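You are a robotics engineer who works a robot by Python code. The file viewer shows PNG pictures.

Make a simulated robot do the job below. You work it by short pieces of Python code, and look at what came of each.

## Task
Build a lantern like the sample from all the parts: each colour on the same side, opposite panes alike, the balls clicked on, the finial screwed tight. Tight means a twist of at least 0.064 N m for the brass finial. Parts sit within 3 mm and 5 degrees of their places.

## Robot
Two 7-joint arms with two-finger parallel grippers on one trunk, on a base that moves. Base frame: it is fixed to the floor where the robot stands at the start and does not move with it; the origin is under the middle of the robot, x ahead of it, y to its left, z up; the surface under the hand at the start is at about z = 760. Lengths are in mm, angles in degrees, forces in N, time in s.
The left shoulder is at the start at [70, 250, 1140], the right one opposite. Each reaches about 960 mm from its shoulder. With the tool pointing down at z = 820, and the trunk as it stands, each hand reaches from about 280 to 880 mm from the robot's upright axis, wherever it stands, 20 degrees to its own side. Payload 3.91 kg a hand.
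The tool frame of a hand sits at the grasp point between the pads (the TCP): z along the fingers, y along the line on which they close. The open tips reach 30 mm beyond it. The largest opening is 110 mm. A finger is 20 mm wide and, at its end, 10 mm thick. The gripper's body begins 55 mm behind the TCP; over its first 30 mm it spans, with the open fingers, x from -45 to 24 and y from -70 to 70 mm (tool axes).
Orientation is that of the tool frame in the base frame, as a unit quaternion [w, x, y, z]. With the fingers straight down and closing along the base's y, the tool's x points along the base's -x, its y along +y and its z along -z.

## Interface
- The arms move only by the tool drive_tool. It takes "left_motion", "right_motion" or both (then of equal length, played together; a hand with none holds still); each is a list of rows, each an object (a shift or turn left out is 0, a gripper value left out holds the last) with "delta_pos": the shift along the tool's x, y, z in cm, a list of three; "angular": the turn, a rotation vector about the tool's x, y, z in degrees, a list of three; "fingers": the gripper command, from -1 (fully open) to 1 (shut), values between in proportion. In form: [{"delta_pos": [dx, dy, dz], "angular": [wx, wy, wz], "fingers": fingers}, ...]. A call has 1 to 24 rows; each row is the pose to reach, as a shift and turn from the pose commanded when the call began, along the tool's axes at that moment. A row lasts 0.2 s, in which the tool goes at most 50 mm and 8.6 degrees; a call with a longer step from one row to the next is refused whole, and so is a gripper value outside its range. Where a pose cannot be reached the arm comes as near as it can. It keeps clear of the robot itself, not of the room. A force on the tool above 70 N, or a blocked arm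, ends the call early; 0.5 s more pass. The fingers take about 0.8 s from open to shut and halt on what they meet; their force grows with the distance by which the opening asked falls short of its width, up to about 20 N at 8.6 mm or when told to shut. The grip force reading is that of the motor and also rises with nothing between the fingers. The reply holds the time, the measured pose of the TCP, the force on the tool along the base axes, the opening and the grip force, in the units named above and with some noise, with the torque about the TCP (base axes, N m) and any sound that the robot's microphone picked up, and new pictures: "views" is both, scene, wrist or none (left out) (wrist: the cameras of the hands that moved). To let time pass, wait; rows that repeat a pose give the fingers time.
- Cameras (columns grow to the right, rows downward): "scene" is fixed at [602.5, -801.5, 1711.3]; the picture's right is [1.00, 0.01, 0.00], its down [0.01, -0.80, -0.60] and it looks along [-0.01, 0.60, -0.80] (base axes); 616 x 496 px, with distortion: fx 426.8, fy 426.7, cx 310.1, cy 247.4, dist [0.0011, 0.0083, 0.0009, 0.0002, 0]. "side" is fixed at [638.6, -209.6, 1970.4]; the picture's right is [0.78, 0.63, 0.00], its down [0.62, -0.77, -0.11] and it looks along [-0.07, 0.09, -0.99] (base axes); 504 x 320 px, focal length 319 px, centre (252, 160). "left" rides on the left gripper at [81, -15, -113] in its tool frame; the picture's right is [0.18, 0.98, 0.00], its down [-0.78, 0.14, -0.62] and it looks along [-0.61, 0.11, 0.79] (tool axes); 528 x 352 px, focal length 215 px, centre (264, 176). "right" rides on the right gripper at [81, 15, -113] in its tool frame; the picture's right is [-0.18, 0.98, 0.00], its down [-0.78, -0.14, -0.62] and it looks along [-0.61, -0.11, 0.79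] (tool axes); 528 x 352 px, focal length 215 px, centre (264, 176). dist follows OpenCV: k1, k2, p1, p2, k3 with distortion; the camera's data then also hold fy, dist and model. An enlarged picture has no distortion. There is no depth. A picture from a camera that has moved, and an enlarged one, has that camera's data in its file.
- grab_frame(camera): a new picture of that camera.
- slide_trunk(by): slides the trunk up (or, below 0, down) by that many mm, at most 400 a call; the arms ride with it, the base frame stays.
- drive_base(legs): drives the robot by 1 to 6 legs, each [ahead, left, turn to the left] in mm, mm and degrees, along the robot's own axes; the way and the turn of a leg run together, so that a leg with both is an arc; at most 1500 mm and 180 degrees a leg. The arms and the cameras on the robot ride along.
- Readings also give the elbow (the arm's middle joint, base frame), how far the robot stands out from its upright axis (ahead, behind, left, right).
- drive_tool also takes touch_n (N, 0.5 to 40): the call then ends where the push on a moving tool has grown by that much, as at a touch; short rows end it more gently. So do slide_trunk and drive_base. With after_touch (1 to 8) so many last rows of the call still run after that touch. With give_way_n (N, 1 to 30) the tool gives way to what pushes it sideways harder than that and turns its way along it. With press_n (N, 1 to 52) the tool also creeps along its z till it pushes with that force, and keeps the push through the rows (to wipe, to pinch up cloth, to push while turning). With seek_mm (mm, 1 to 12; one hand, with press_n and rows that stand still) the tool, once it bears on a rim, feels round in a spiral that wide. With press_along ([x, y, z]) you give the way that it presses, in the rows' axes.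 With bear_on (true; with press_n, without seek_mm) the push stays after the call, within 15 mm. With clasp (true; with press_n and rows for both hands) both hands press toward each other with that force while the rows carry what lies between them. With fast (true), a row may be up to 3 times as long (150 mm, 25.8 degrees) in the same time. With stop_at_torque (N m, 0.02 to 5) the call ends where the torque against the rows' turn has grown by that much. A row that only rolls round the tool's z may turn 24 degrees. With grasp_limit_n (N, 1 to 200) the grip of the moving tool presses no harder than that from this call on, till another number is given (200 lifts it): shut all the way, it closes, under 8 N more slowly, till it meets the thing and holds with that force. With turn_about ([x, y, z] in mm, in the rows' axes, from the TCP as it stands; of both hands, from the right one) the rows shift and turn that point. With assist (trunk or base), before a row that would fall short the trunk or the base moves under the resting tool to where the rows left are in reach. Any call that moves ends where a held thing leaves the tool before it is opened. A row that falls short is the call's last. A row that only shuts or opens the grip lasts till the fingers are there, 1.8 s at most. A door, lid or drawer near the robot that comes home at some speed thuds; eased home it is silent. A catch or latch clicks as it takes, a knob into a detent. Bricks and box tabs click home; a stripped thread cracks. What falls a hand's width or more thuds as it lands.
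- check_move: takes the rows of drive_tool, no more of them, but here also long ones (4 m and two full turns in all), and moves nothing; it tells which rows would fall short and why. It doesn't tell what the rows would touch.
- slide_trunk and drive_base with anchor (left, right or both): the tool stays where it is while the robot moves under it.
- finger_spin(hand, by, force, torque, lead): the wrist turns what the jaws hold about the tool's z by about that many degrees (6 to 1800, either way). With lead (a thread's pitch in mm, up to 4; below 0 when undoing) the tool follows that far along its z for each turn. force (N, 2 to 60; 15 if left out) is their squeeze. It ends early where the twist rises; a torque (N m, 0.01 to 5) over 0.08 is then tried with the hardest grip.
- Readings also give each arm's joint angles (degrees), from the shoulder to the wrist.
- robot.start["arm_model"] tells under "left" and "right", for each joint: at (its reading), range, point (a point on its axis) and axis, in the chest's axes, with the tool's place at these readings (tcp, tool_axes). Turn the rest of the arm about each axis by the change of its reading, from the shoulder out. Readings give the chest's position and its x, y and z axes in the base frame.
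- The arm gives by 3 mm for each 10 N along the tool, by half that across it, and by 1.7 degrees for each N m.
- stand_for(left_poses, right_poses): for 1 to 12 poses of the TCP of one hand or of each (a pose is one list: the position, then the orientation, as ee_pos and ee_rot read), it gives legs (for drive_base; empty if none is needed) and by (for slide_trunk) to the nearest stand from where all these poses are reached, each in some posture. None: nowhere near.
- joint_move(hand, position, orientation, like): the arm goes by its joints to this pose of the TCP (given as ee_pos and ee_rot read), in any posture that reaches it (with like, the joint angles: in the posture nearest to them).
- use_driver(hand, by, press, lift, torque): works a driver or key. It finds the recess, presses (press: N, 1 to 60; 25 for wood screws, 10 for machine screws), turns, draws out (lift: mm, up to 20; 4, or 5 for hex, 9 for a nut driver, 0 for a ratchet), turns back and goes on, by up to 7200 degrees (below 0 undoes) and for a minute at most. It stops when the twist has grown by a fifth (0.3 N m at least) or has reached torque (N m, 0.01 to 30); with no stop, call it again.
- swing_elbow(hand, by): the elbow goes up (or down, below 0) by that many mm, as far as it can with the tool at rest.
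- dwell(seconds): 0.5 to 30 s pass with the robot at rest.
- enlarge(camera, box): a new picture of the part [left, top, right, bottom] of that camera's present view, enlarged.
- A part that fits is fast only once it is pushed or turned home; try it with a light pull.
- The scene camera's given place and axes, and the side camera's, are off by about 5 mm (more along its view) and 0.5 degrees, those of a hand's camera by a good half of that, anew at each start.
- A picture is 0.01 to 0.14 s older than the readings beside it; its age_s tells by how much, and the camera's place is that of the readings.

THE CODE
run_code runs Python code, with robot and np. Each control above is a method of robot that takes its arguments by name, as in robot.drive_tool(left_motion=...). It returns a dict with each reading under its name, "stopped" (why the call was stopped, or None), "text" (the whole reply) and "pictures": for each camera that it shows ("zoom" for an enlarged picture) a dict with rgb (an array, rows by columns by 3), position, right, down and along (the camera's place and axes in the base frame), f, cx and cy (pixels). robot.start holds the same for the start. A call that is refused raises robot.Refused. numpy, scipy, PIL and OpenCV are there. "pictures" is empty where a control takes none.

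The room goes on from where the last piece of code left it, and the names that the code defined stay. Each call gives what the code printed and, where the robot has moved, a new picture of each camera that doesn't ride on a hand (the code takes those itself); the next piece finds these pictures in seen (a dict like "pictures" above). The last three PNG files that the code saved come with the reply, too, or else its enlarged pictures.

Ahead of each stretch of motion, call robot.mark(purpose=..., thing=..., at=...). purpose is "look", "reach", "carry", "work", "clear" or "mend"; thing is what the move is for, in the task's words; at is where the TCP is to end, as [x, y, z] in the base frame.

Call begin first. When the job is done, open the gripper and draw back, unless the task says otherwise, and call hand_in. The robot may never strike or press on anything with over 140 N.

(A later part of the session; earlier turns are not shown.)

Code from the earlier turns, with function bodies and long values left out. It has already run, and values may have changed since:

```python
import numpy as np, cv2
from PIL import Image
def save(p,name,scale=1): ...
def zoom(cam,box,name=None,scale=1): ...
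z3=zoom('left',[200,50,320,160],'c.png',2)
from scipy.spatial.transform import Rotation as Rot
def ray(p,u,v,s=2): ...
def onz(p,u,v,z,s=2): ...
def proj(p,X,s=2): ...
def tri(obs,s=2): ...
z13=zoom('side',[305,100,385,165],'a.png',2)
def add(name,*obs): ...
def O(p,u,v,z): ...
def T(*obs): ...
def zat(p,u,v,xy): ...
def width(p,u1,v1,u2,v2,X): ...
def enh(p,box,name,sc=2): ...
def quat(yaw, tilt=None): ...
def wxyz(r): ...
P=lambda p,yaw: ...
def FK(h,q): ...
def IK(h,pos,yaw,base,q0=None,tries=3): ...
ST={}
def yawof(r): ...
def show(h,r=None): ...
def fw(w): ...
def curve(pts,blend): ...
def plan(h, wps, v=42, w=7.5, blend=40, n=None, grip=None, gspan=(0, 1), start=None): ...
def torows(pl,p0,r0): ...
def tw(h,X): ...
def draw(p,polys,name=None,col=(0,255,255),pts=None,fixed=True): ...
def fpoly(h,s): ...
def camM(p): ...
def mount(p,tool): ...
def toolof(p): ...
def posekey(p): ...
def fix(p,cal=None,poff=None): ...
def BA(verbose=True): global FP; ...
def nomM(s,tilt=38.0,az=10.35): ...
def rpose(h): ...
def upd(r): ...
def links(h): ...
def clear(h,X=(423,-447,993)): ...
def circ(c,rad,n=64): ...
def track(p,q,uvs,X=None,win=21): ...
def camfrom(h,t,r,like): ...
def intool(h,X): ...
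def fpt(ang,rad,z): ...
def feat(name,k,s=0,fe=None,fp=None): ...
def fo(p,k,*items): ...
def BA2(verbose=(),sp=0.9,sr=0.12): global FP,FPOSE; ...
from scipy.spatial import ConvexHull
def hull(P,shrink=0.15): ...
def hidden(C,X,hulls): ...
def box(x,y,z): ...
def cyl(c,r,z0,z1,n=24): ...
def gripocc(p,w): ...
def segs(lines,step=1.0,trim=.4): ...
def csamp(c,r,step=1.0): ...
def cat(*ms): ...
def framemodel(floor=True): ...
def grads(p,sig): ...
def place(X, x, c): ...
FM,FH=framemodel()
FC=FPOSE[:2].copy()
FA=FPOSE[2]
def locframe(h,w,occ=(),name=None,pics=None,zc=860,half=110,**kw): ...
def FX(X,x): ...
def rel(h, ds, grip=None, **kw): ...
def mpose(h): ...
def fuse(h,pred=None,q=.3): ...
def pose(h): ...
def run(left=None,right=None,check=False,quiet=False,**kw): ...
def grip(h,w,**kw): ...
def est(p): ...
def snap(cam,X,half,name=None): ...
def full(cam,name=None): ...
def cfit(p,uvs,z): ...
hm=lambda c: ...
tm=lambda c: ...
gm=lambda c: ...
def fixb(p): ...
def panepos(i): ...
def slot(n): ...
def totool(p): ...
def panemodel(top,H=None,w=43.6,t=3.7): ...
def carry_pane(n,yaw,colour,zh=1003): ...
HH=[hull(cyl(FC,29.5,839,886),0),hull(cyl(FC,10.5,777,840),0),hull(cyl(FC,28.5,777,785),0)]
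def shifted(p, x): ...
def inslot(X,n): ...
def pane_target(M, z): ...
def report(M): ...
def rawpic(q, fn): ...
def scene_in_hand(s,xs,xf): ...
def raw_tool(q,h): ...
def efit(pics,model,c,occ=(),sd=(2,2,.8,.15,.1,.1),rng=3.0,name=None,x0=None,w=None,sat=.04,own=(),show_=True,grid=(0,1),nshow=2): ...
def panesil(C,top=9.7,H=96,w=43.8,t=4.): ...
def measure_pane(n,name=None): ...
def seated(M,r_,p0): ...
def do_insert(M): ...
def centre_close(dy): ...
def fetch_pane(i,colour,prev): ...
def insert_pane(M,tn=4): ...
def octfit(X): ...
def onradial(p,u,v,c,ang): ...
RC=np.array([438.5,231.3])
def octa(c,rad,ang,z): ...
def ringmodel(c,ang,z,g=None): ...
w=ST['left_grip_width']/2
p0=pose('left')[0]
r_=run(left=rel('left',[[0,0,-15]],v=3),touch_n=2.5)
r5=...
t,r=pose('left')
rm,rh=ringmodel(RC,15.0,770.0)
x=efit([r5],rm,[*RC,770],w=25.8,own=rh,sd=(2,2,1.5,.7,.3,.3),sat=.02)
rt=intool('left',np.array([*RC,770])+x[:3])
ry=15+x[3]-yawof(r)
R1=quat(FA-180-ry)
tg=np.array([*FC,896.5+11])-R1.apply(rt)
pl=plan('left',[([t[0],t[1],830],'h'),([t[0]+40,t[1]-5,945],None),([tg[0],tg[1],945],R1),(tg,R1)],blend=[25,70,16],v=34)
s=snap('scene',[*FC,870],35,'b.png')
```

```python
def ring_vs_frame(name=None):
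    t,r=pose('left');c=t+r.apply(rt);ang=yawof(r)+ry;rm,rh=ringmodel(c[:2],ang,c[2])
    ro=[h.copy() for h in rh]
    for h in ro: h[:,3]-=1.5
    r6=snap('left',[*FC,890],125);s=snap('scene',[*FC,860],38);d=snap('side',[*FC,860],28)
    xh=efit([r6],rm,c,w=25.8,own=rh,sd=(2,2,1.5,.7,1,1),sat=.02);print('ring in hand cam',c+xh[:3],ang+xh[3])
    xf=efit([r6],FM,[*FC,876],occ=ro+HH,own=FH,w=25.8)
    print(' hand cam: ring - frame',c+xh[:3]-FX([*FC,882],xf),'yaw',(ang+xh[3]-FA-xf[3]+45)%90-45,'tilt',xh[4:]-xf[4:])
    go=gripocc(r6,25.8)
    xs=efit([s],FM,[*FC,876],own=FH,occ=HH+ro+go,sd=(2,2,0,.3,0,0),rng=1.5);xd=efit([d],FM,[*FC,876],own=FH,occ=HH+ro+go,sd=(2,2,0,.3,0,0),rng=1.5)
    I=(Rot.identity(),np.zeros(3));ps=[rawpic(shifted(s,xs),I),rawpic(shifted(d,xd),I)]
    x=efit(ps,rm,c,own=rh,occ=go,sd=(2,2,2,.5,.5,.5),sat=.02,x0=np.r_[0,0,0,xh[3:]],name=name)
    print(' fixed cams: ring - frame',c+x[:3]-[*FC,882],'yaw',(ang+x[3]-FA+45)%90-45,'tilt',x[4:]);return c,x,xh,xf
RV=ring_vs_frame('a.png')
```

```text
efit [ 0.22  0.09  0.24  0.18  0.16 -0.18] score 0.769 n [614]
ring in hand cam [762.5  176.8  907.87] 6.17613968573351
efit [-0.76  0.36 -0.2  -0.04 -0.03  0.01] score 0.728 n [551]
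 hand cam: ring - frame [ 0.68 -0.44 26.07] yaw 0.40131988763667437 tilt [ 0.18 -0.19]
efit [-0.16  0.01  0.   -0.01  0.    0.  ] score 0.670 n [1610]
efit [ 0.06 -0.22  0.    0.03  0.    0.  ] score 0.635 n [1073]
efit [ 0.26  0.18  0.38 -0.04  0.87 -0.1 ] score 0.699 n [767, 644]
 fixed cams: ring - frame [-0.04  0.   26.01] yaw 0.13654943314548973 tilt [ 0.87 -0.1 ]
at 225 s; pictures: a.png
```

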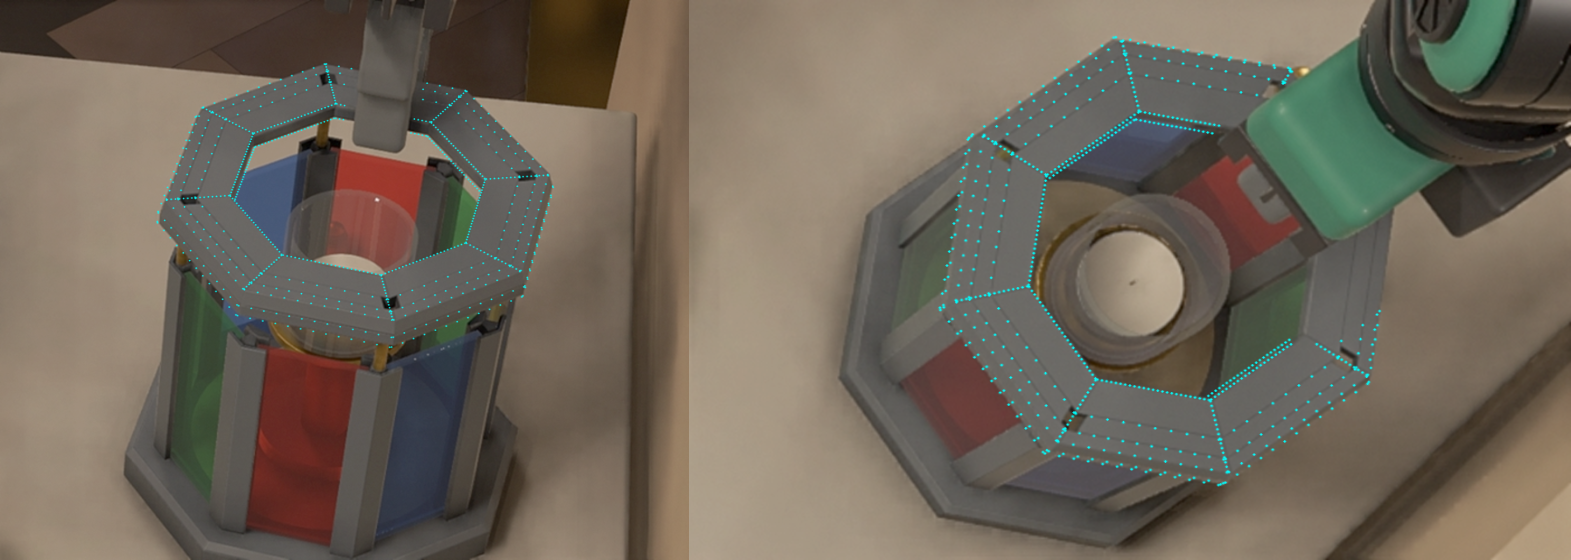

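```python
def moveabout(h,c,d,dyaw=0,drot=(0,0)):
    p,r=pose(h);Rd=Rot.from_rotvec(np.radians([drot[0],drot[1],dyaw]));return Rd.apply(p-c)+c+np.array(d,float),Rd*r
c=RV[0];a,Rt=moveabout('left',c,[-.3,.2,-3],-.28,(-.25,.1));p0=pose('left')[0]
r_=run(left=[(a,Rt,1.0)]+plan('left',[(a-[0,0,27],Rt)],v=4,start=(a,Rt)),touch_n=4);print(pose('left')[0]-p0)
RV=ring_vs_frame();s=snap('scene',[*FC,860],35,'b.png');r6=snap('left',[*FC,880],125,'a.png')
```

```text
left t 227.9 p [780.05 233.03 901.45] yaw 163.3 lean [ 0.07 -0.  ] F [-0.2, -0.4, 0.9] Tq [0.05, 0.04, 0.02] w 25.8 gf 19.4 j [ 72.  30. -90.  82.  75. -78.  37.] stop stopped in row 10 (left hand): the force on the tool changed by as much as was asked; the commanded pose now lies on the row's line, as far along as the tool got
["stopped in row 10 (left hand): the force on the tool changed by as much as was asked; the commanded pose now lies on the row's line, as far along as the tool got"]
[  1.05  -0.05 -26.15]
efit [ 0.04 -0.09  0.07 -0.08  0.15 -0.04] score 0.767 n [577]
ring in hand cam [763.01 176.62 881.75] 5.548881494249965
efit [ 0.27 -0.21 -0.47 -0.02 -0.03 -0.03] score 0.714 n [267]
 hand cam: ring - frame [ 0.17 -0.07  0.22] yaw -0.2517334892230565 tilt [ 0.18 -0.01]
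efit [-0.22 -0.37  0.   -0.    0.    0.  ] score 0.669 n [1107]
efit [ 0.03 -0.19  0.    0.09  0.    0.  ] score 0.681 n [773]
efit [-0.58  0.43  0.54 -0.28  0.4   0.1 ] score 0.705 n [767, 644]
 fixed cams: ring - frame [-0.19  0.24  0.22] yaw -0.4615461574567803 tilt [0.4 0.1]
at 228 s; pictures: scene, side, b.png, a.png
```

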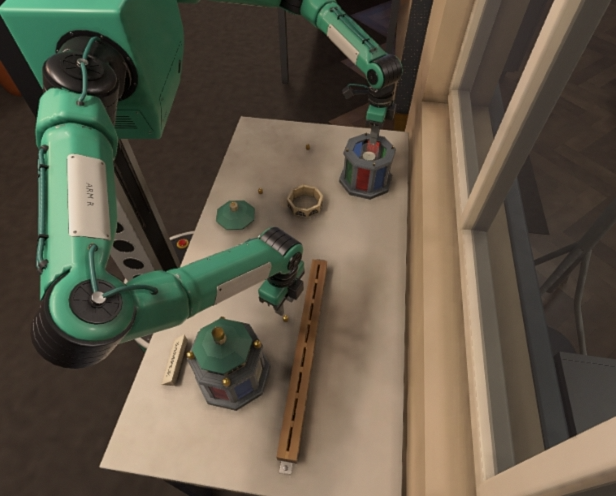

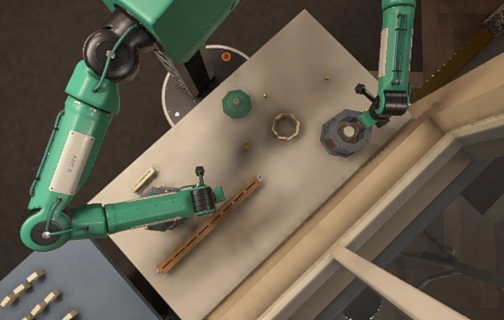

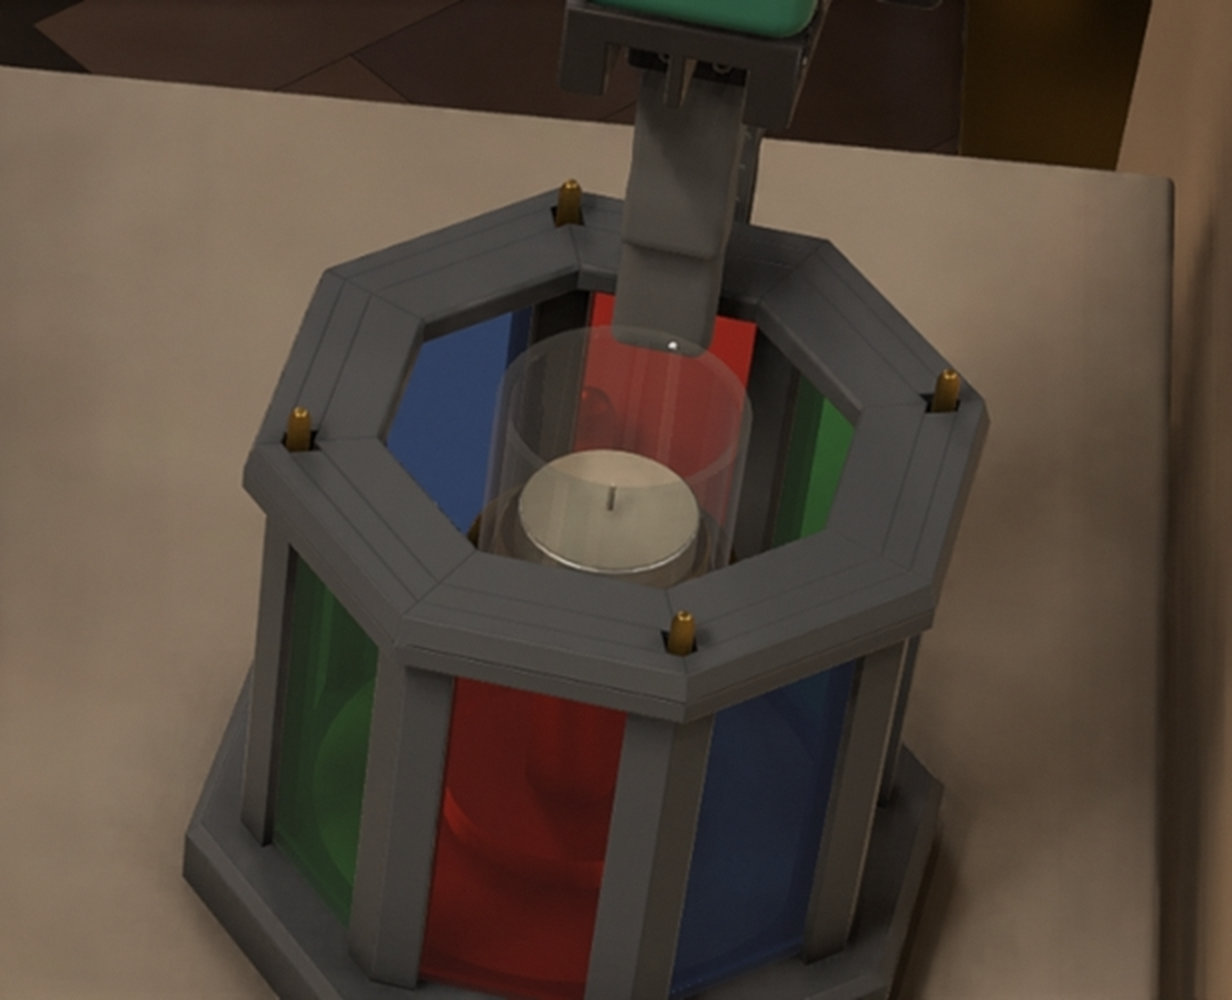

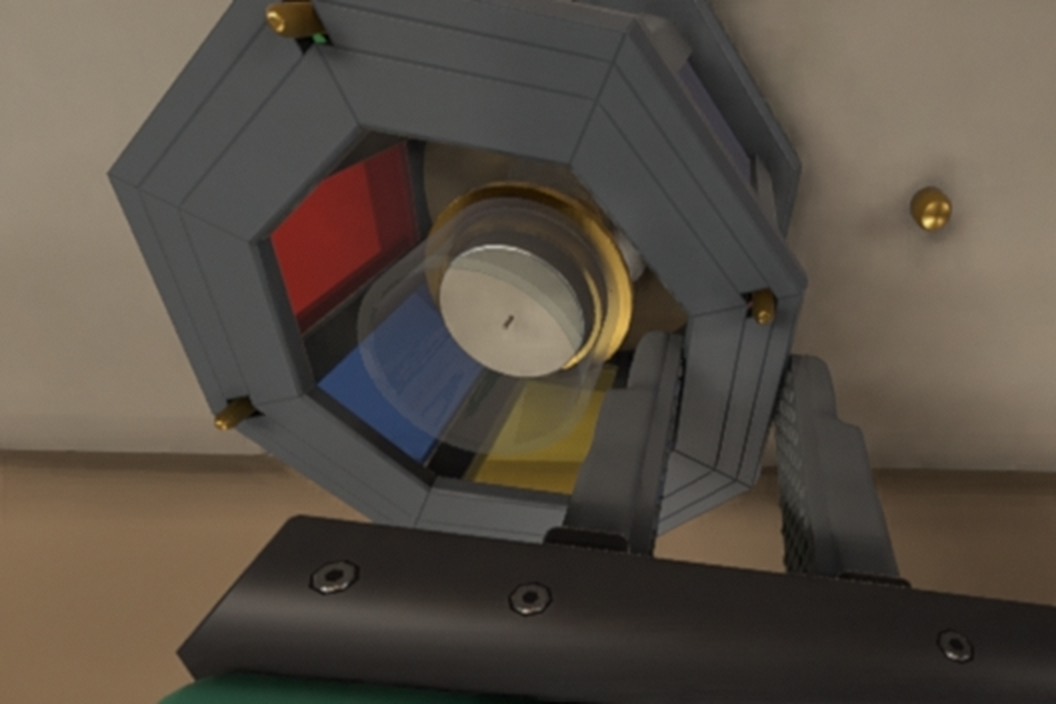

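```python
b1=T((z13,712,112),(z3,846,437))[0];print(b1,O(r6,931,212,775))
robot.mark(purpose='clear',thing='top ring',at=[779,233,935])
grip('left',33)
robot.mark(purpose='reach',thing='ball',at=[776,309,795])
p,r=pose('left')
pl=plan('left',[([p[0],p[1],922],'h'),([p[0],p[1]+8,945],None),([775.5,309,935],86),([775.5,309,870],86)],blend=[3,15,25],grip=30,v=35)
run(left=pl,check=True);run(left=pl)
q1=snap('left',[775.5,309,770],30,'a.png');q2=snap('right',[536,-312.6,770],30,'b.png');s=snap('scene',[*FC,860],35,'c.png')
```

```text
[775.87 308.91 773.86] [774.95 307.24 775.  ]
left t 229.0 p [779.32 233.56 901.45] yaw 163.3 lean [0.07 0.01] F [-0.1, 0.0, -0.8] Tq [-0.01, 0.03, 0.0] w 32.6 gf 0.1 j [ 72.  30. -90.  82.  75. -78.  37.] stop None
15 rows: every row is in reach
left t 232.4 p [775.33 309.39 869.78] yaw 86.1 lean [-0.1  -0.09] F [-0.3, 0.1, 0.4] Tq [-0.04, 0.01, -0.03] w 29.6 gf 0.2 j [ 71.  37. -94.  81.  77. -73. -47.] stop None
at 232 s; pictures: scene, side, a.png, b.png, c.png
```

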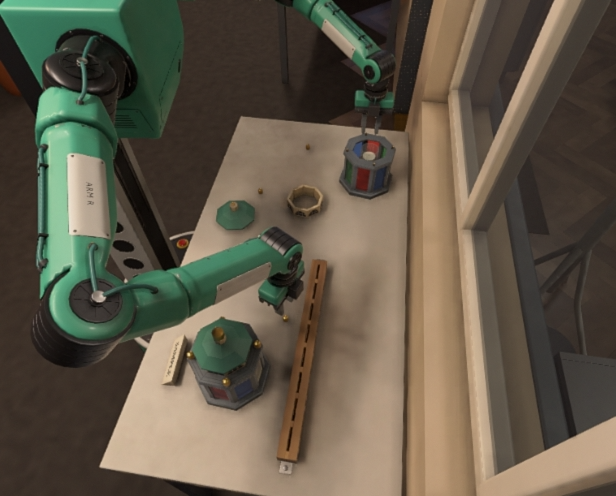

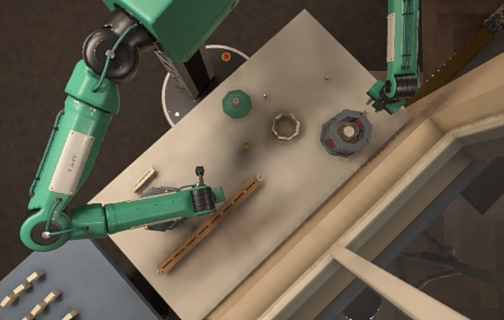

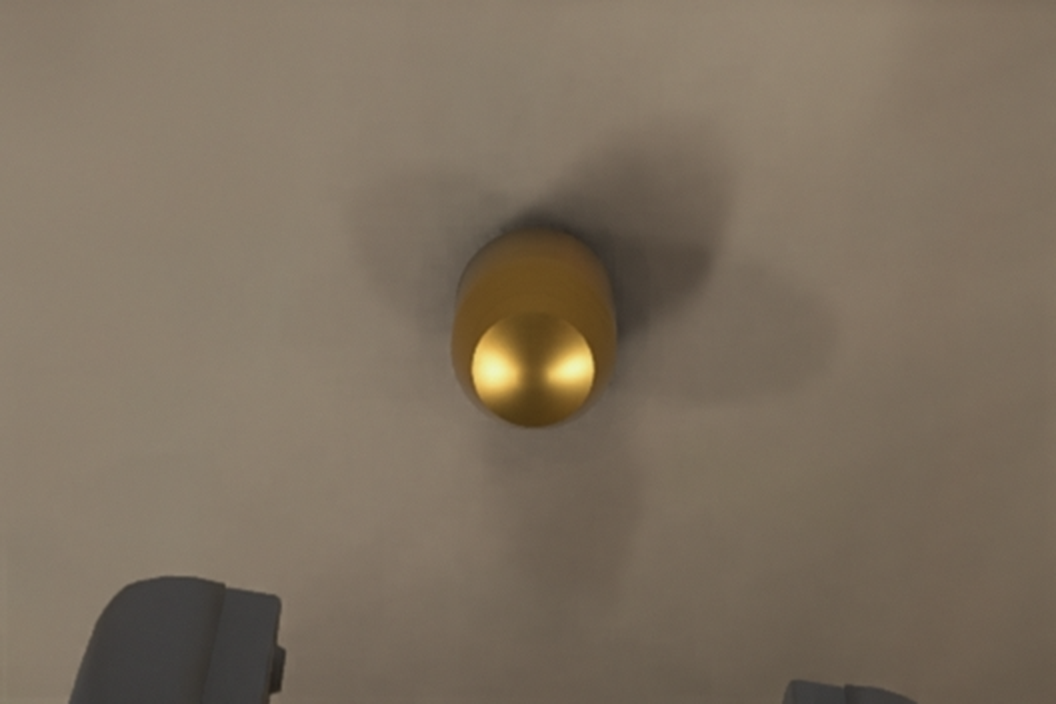

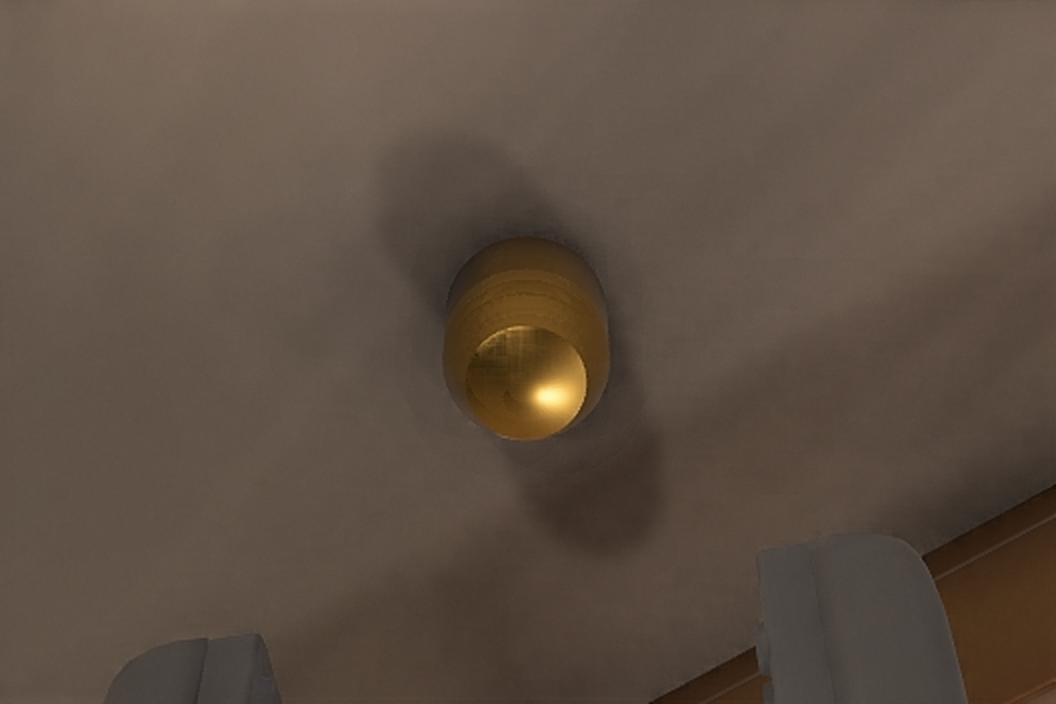

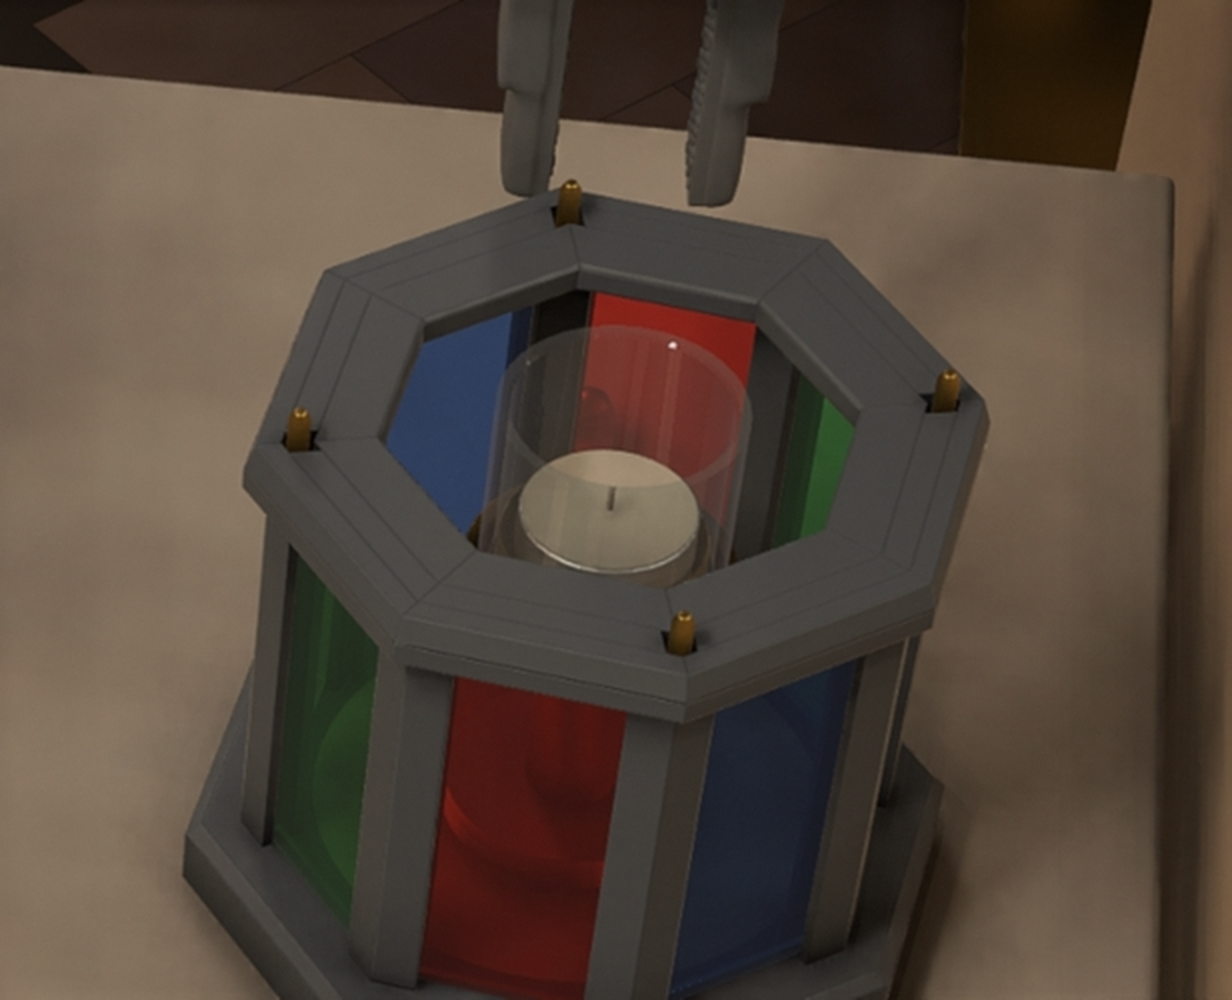

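```python
for z in(775,777,779):
    print(z,cfit(q1,[(533,311),(472,370),(594,370),(533,427)],z),cfit(q2,[(526,325),(466,383),(587,383),(526,440)],z))
print('base',cfit(q1,[(535,228),(470,268),(600,265),(495,240),(578,240)],760.5),cfit(q2,[(528,237),(460,272),(595,275),(488,247),(570,248)],760.5))
print('max',width(q1,451,345,617,345,[775.5,309,770]),width(q2,443,355,610,355,[536,-312.6,770]))
q3=snap('scene',[536,-312.6,770],10);q4=snap('scene',[580,322,770],8);q5=snap('scene',[439,115,770],8)
Image.fromarray(np.hstack([q3['rgb'],q4['rgb'],q5['rgb']])).save('a.png')
q6=snap('right',[489,-434,892],22,'b.png');print(q4['f'],q4['rgb'].shape)
```

```text
775 (array([775.82, 309.05]), np.float64(5.03), array([-0.04,  0.04,  0.04, -0.04])) (array([ 536.81, -312.91]), np.float64(5.04), array([ 0.04, -0.04, -0.04,  0.03]))
777 (array([775.76, 309.86]), np.float64(4.98), array([-0.04,  0.04,  0.04, -0.04])) (array([ 536.12, -312.31]), np.float64(4.99), array([ 0.04, -0.04, -0.03,  0.03]))
779 (array([775.7 , 310.66]), np.float64(4.93), array([-0.04,  0.04,  0.04, -0.04])) (array([ 535.44, -311.71]), np.float64(4.94), array([ 0.03, -0.04, -0.03,  0.03]))
base (array([775.91, 309.43]), np.float64(6.43), array([-0.03,  0.01, -0.03, -0.01,  0.05])) (array([ 536.83, -312.94]), np.float64(6.85), array([-0.03,  0.03, -0.04, -0.04,  0.07]))
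max 14.05258448659154 14.041389467955197
6750.4 (500, 616, 3)
at 232 s; pictures: a.png, b.png
```

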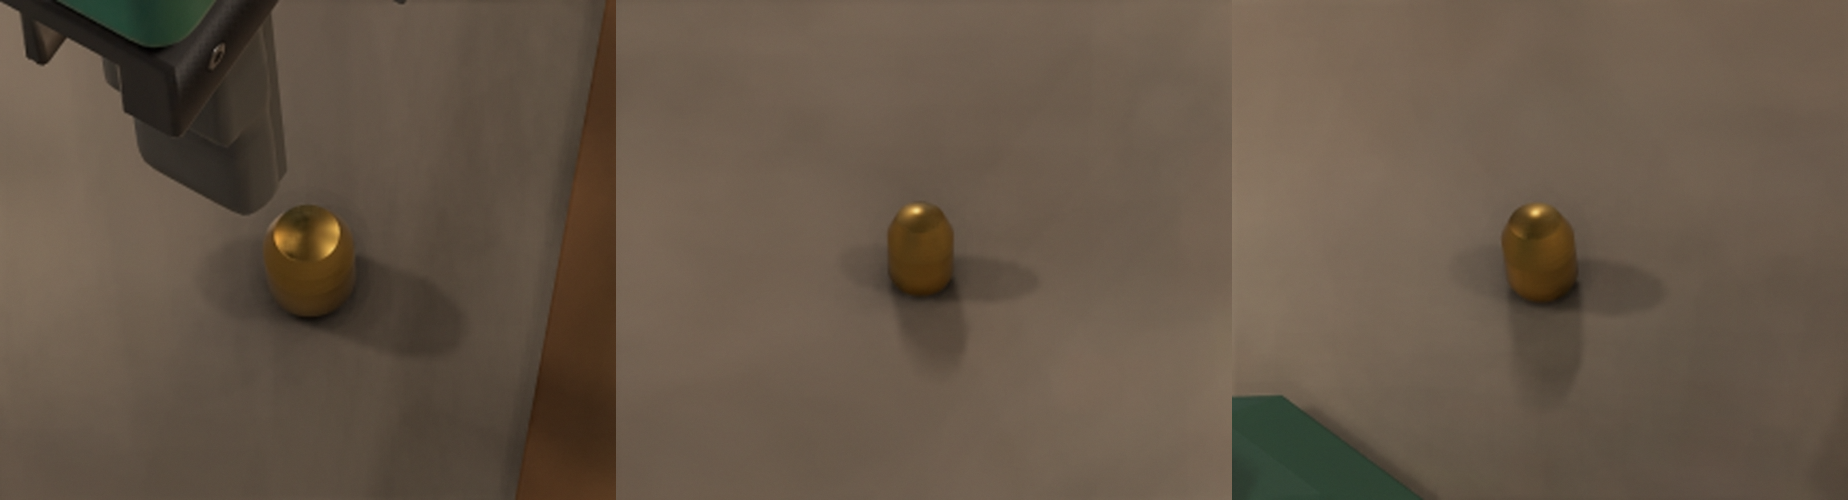

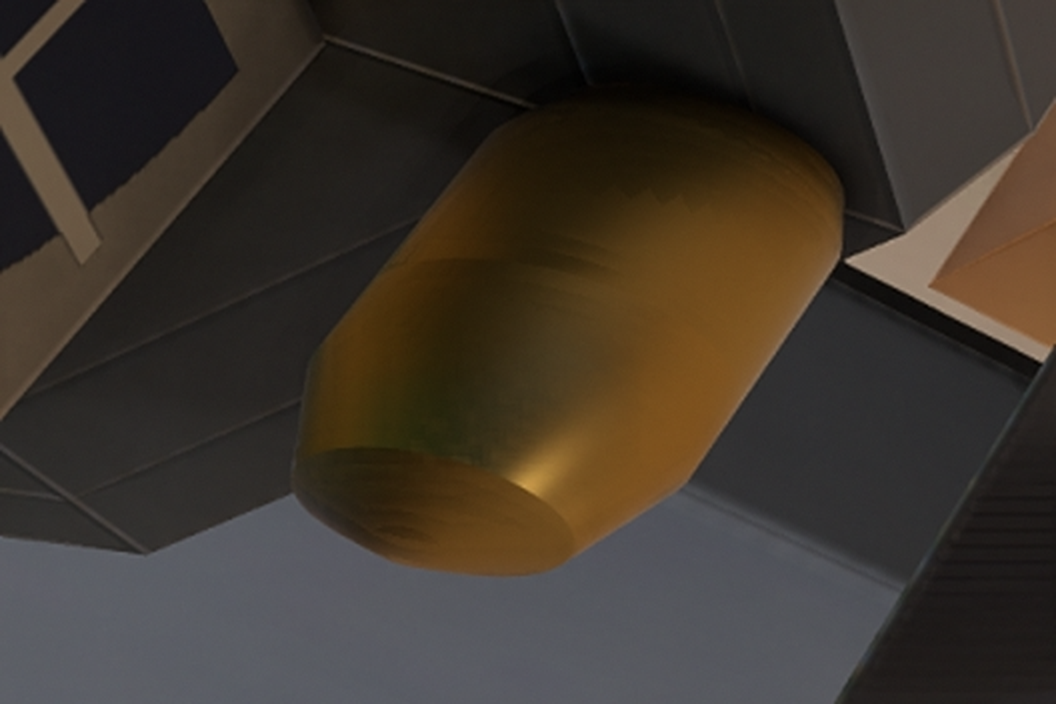

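```python
BP=[(6,0),(7,2),(7,12),(5,16),(0.01,17.3)]
def revsil(prof,c,p,step=.3,up=np.array([0,0,1.])):
    q=fix(p);P_=np.vstack([circ(np.array(c)+up*z,r,48)[:-1] for r,z in prof]);hv=ConvexHull(proj(q,P_)).vertices
    return segs([(P_[a],P_[b]) for a,b in zip(hv,np.roll(hv,-1)) if np.linalg.norm(P_[a]-P_[b])>.3],step*2,.15)
def ballmodel(c,p,up=np.array([0,0,1.])): return cat(revsil(BP,c,p,up=up),csamp(np.array(c)+16*up,5,.4))
c=np.array([775.8,309.5,760.5]);x=efit([q1],ballmodel(c,q1),c,sd=(2,2,0,0,0,0));B1=c+x[:3]
r_=run(left=plan('left',[([B1[0],B1[1],793],86)],v=10,grip=24),touch_n=5)
if not r_['stopped']:
    grip('left',0)
    q7=snap('left',tw('left',[0,0,25]),25);qt=totool(q7);c=np.array([0,0,32.5]);dn=np.array([0,0,-1.])
    x=efit([qt],ballmodel(c,qt,dn),c,w=ST['left_grip_width']+1,sd=(2,.5,1,0,.5,.5),name='a.png');bt=c+x[:3];print(bt)
    s=snap('scene',[*FC,860],35,'c.png')
```

```text
efit [-0.02  0.13  0.    0.    0.    0.  ] score 0.693 n [206]
left t 236.0 p [775.48 309.44 792.96] yaw 86.0 lean [0. 0.] F [-0.2, -0.7, -0.5] Tq [-0.03, -0.03, 0.01] w 24.3 gf 0.0 j [ 65.  33. -96.  73.  74. -66. -50.] stop None
left t 236.6 p [775.31 309.43 792.96] yaw 86.0 lean [-0.02  0.02] F [0.4, 0.2, 0.3] Tq [-0.01, 0.0, -0.03] w 13.1 gf 19.9 j [ 65.  33. -96.  73.  74. -66. -50.] stop None
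efit [-0.02 -0.01  1.5   0.    0.06  0.15] score 0.782 n [169]
[-0.02 -0.01 34.  ]
at 237 s; pictures: scene, side, a.png, c.png
```

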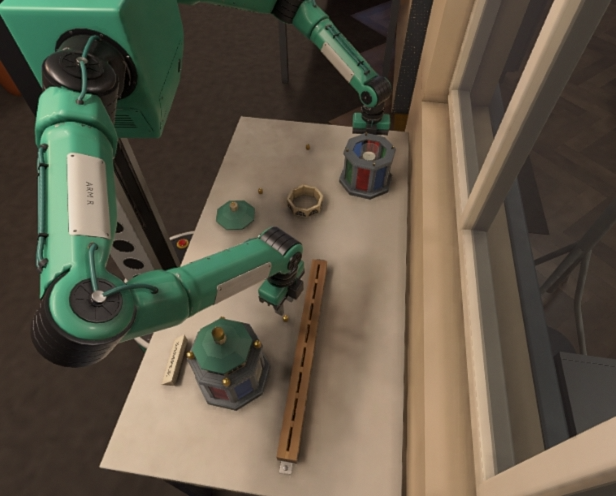

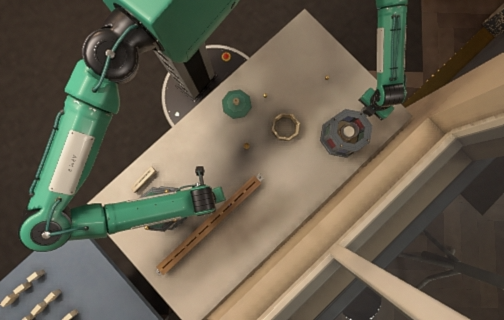

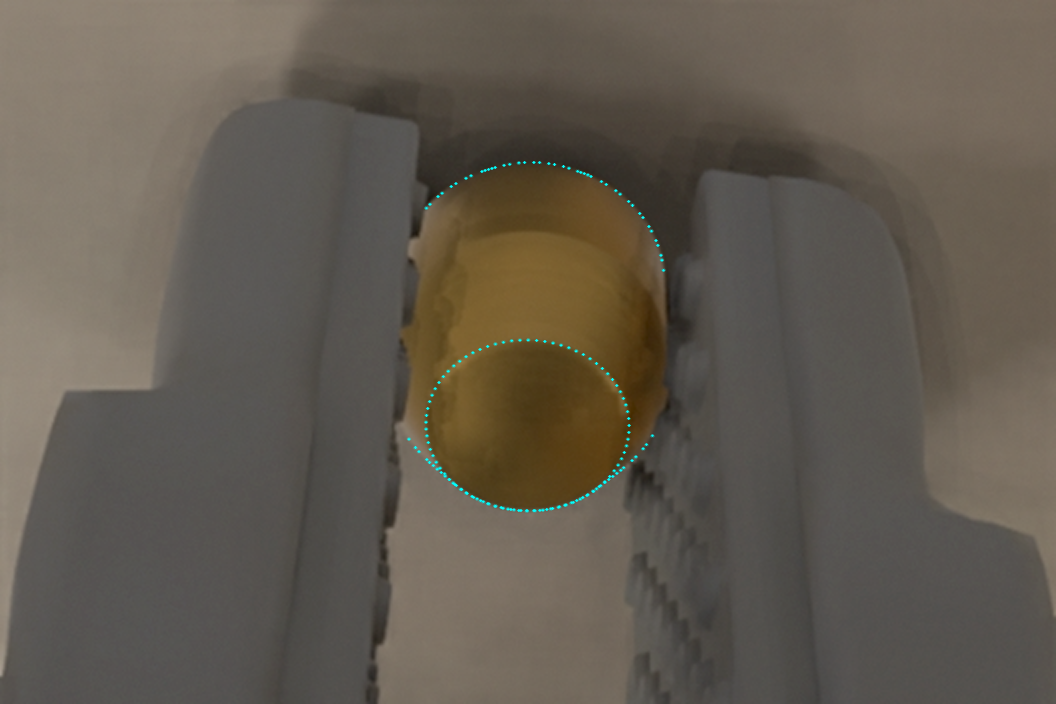

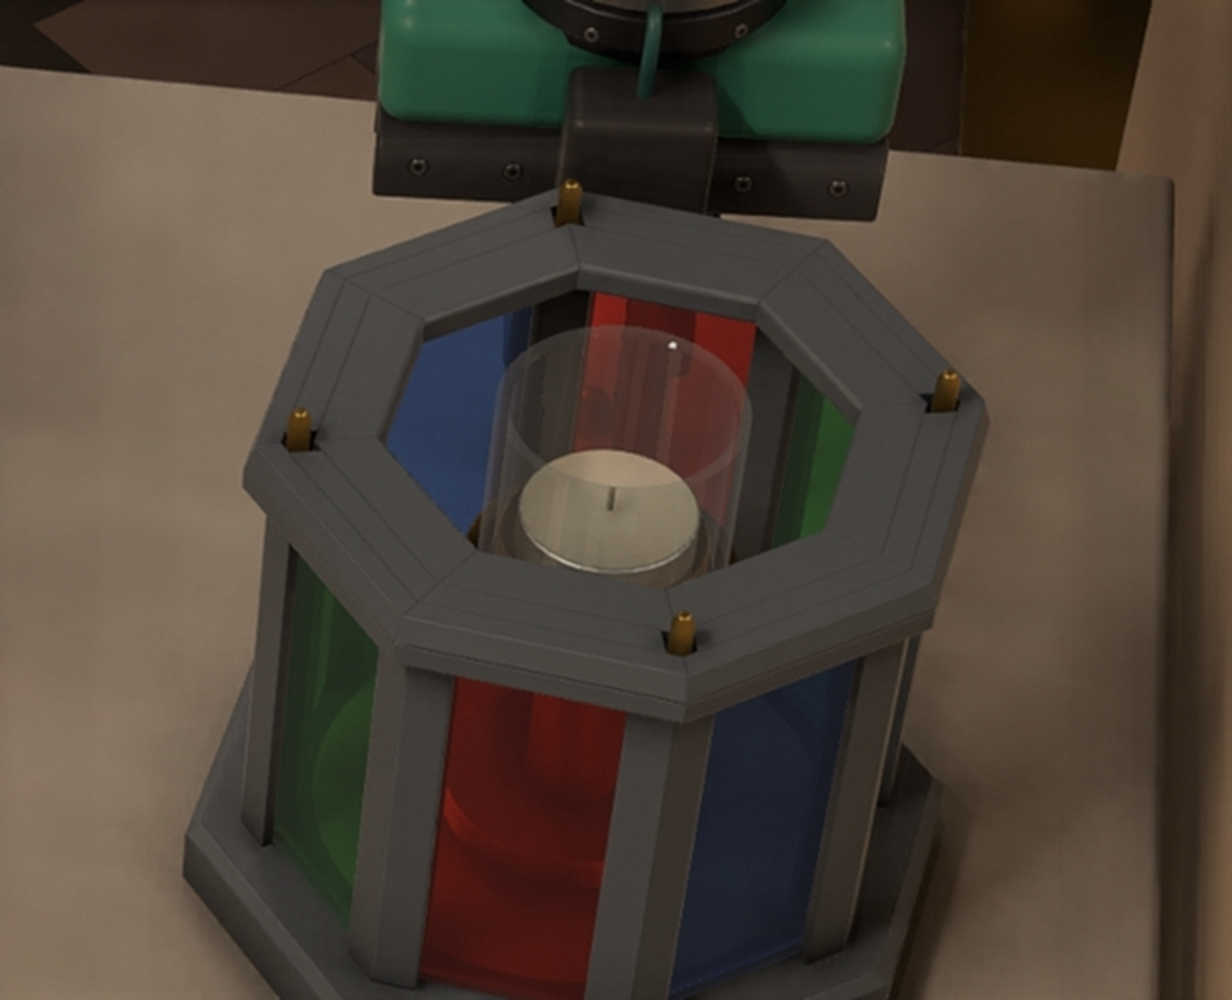

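```python
RM,RH=ringmodel(FC+[0,.1],FA-.3,882.1)
PINP=[(2.5,-8),(2.5,-2.5),(1.3,0)]
def pinmodel(k,p):
    c=feat('tip',k);X,Tn=revsil(PINP,c,p,.15);m=X[:,2]>c[2]-7;return cat((X[m],Tn[m]),csamp(c,1.3,.3))
def topmodel(p,pins=(0,2,4,6)): return cat(FM,RM,*[pinmodel(k,p) for k in pins])
TH=[h for h in FH]+RH+[hull(cyl(FC,26,845,885),0)]
BALLS=[]
def carry_ball(h,k,yaw,bt):
    R1=quat(yaw);tg=np.array([*feat('tip',k)[:2],906.])-R1.apply(bt);p,r=pose(h)
    robot.mark(purpose='carry',thing='ball',at=[tg[0],tg[1],915])
    far=np.linalg.norm(tg[:2]-p[:2])>120
    pl=plan(h,[([p[0],p[1],880 if not far else 830],'h'),([p[0],p[1],955],None),([tg[0],tg[1],955],R1),(tg,R1)],blend=[3,28 if not far else 80,14],v=38)
    c=run(**{h:pl},check=True)
    if 'every row' in c['text']: return run(**{h:pl})
def measure_ball(h,k,bt,name=None):
    t,r=pose(h);w=ST[h+'_grip_width'];c=t+r.apply(bt);tip=feat('tip',k)
    bo=[hull(cyl(c,7.5,c[2]-.5,c[2]+18),0)]+[hull(cyl(feat('tip',j),7.5,882,900),0) for j in BALLS]
    pins=[j for j in(0,2,4,6) if j not in BALLS]
    a=snap(h,(np.array([*FC,870.])+tip)/2,120);b=snap(h,(c+tip)/2+[0,0,8],30);s=snap('scene',[*FC,865],38);s2=snap('scene',(c+tip)/2+[0,0,5],14)
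    xf=efit([a,b],[topmodel(a,pins),topmodel(b,pins)],[*FC,876],occ=bo,own=TH,w=w)
    xp=efit([b],pinmodel(k,b),[*FC,876],occ=bo,w=w,x0=xf,sd=(.4,.4,0,0,0,0),rng=.6);P_=FX(tip,xp)
    go=gripocc(a,w)
    xs=efit([s],topmodel(s,pins),[*FC,876],own=TH,occ=bo+go,sd=(2,2,0,.3,0,0),rng=1.5)
    xs2=efit([s2],cat(pinmodel(k,s2),pinmodel(k,s2),RM),[*FC,876],own=RH,occ=bo+go,x0=xs,sd=(.4,.4,0,0,0,0),rng=0)
    sh=scene_in_hand(s2,xs2,xp)
    x1=efit([b],ballmodel(c,b),c,w=w+1,sd=(1,1,1,0,.3,.3),rng=1.2,show_=False)
    go2=gripocc(a,w+1.5);mb=ballmodel(c,sh);vis=~hidden(sh['position'],mb[0],go2)
    x=efit([b,sh],[ballmodel(c,b),(np.tile(mb[0][vis],(2,1)),np.tile(mb[1][vis],(2,1)))],c,w=w+1,sd=(1,1,1.5,0,.3,.3),rng=0,x0=x1,name=name)
    print('ball - pin: hand only',c+x1[:3]-P_,'both',c+x[:3]-P_,'pin vs frame',P_-FX(tip,xf))
    return dict(d=c+x[:3]-P_,c=c+x[:3],pin=P_,b=b,s2=s2,a=a,xf=xf)
carry_ball('left',6,86,bt)
MB=measure_ball('left',6,bt,'a.png');draw(MB['b'],[circ(MB['pin'],1.3),circ(MB['pin']-[0,0,7.7],2.5)],'b.png');
```

```text
9 rows: every row is in reach
left t 238.9 p [755.7  243.81 940.26] yaw 86.0 lean [-0.03 -0.08] F [0.6, 0.3, 0.1] Tq [0.01, -0.01, 0.01] w 13.1 gf 20.0 j [ 77.  34. -93.  90.  79. -79. -37.] stop None
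efit [-0.32 -0.87 -0.63 -0.02  0.07 -0.03] score 0.630 n [1115, 245]
efit [-0.32 -0.78 -0.63 -0.02  0.07 -0.03] score 0.897 n [69]
efit [-0.27 -0.59  0.    0.03  0.    0.  ] score 0.641 n [2236]
efit [-0.02  0.14  0.    0.03  0.    0.  ] score 0.637 n [439]
efit [ 0.07  0.37  0.68  0.    0.09 -0.06] score 0.787 n [170, 390]
ball - pin: hand only [ 0.26  0.66 16.46] both [ 0.27  1.38 17.73] pin vs frame [-0.    0.09  0.  ]
at 239 s; pictures: scene, side, a.png, b.png
```

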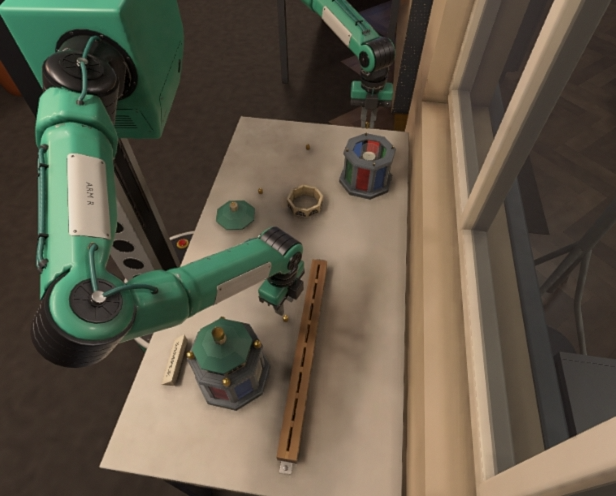

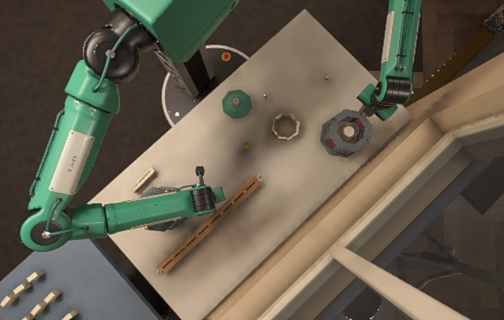

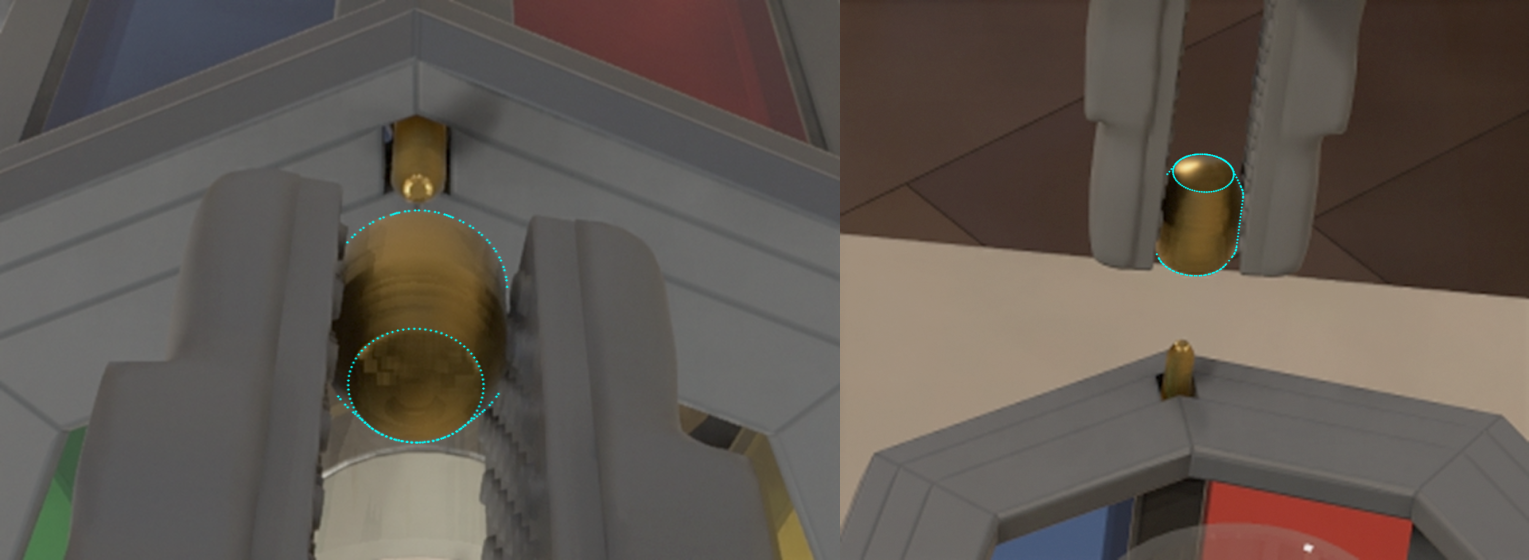

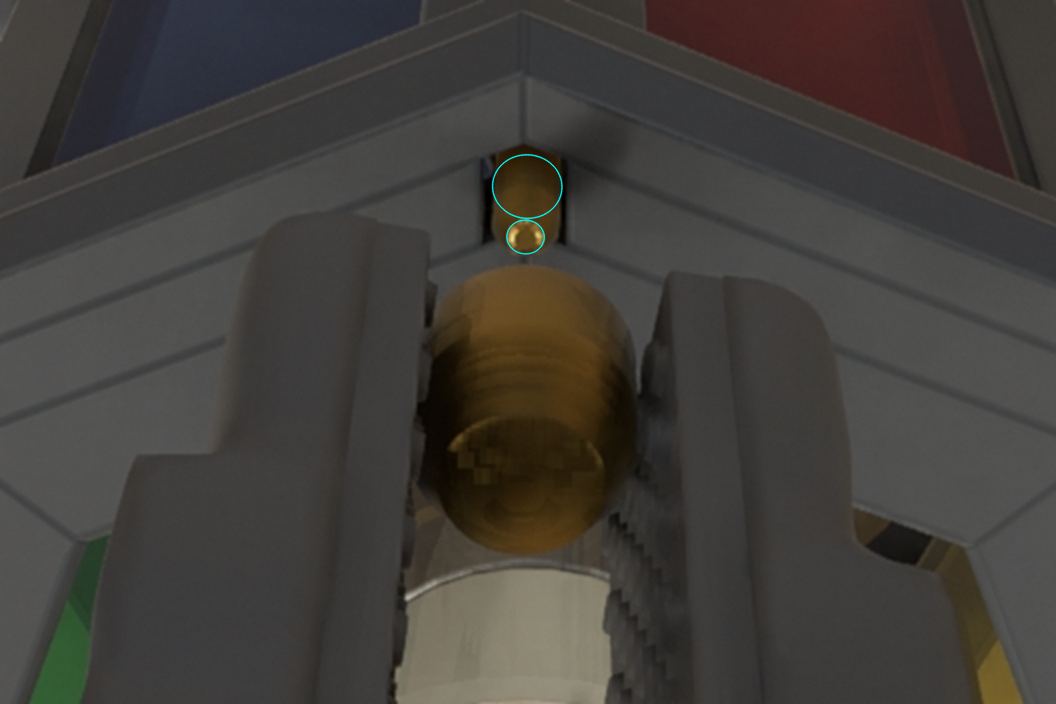

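```python
def onto(h,MB,tn=4):
    d=MB['d'];p0,r=pose(h);a=p0-[d[0],d[1],3]
    r_=run(**{h:[(a,r,1.0)]+plan(h,[(p0-[d[0],d[1],d[2]+7.7+2],r)],v=4,start=(a,r))},touch_n=tn);print('travel',pose(h)[0]-p0,'to seat',d[2]+7.7);return r_
def ballheight(k,name=None,h=None):
    tip=feat('tip',k);s=snap('scene',tip+[0,0,5],14);c=np.array([tip[0],tip[1],882.1])
    go=gripocc(est(dict(robot.start['pictures'][h],cam=h)),ST[h+'_grip_width']+1.5) if h else []
    xs=efit([s],RM,[*FC,876],own=RH,occ=go+[hull(cyl(c,8,882,908),0)],sd=(1,1,0,0,0,0),rng=1.2,show_=False)
    c=c+xs[:3];x=efit([s],ballmodel(c,s),c,occ=go,sd=(.4,0,3,0,0,0),rng=0,x0=None,show_=False) if 0 else None
    best=max((efit([s],ballmodel(c,s),c,occ=go,sd=(.3,0,1,0,0,0),rng=0,x0=[0,0,z0,0,0,0],show_=False)[2],efit.score)[::-1] for z0 in(0,1.5,3,4.5,6,8))
    efit([s],ballmodel(c,s),c,occ=go,sd=(.3,0,1,0,0,0),rng=0,x0=[0,0,best[1],0,0,0],show_=False,name=name);print('ball',k,'gap %.2f score %.2f'%(best[1],best[0]));return best[1]
r_=onto('left',MB);ballheight(6,'a.png','left');b=snap('left',tw('left',[0,0,28]),30,'b.png')
```

```text
left t 241.4 p [755.96 243.35 916.03] yaw 85.9 lean [-0.09 -0.18] F [0.3, 0.8, -0.2] Tq [0.0, 0.01, 0.0] w 13.1 gf 20.2 j [ 75.  33. -94.  88.  77. -77. -38.] stop stopped in row 10 (left hand): the force on the tool changed by as much as was asked; the commanded pose now lies on the row's line, as far along as the tool got
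["stopped in row 10 (left hand): the force on the tool changed by as much as was asked; the commanded pose now lies on the row's line, as far along as the tool got"]
travel [  0.25  -0.46 -24.23] to seat 25.42726214830027
ball 6 gap 0.93 score 0.79
at 241 s; pictures: scene, side, a.png, b.png
```

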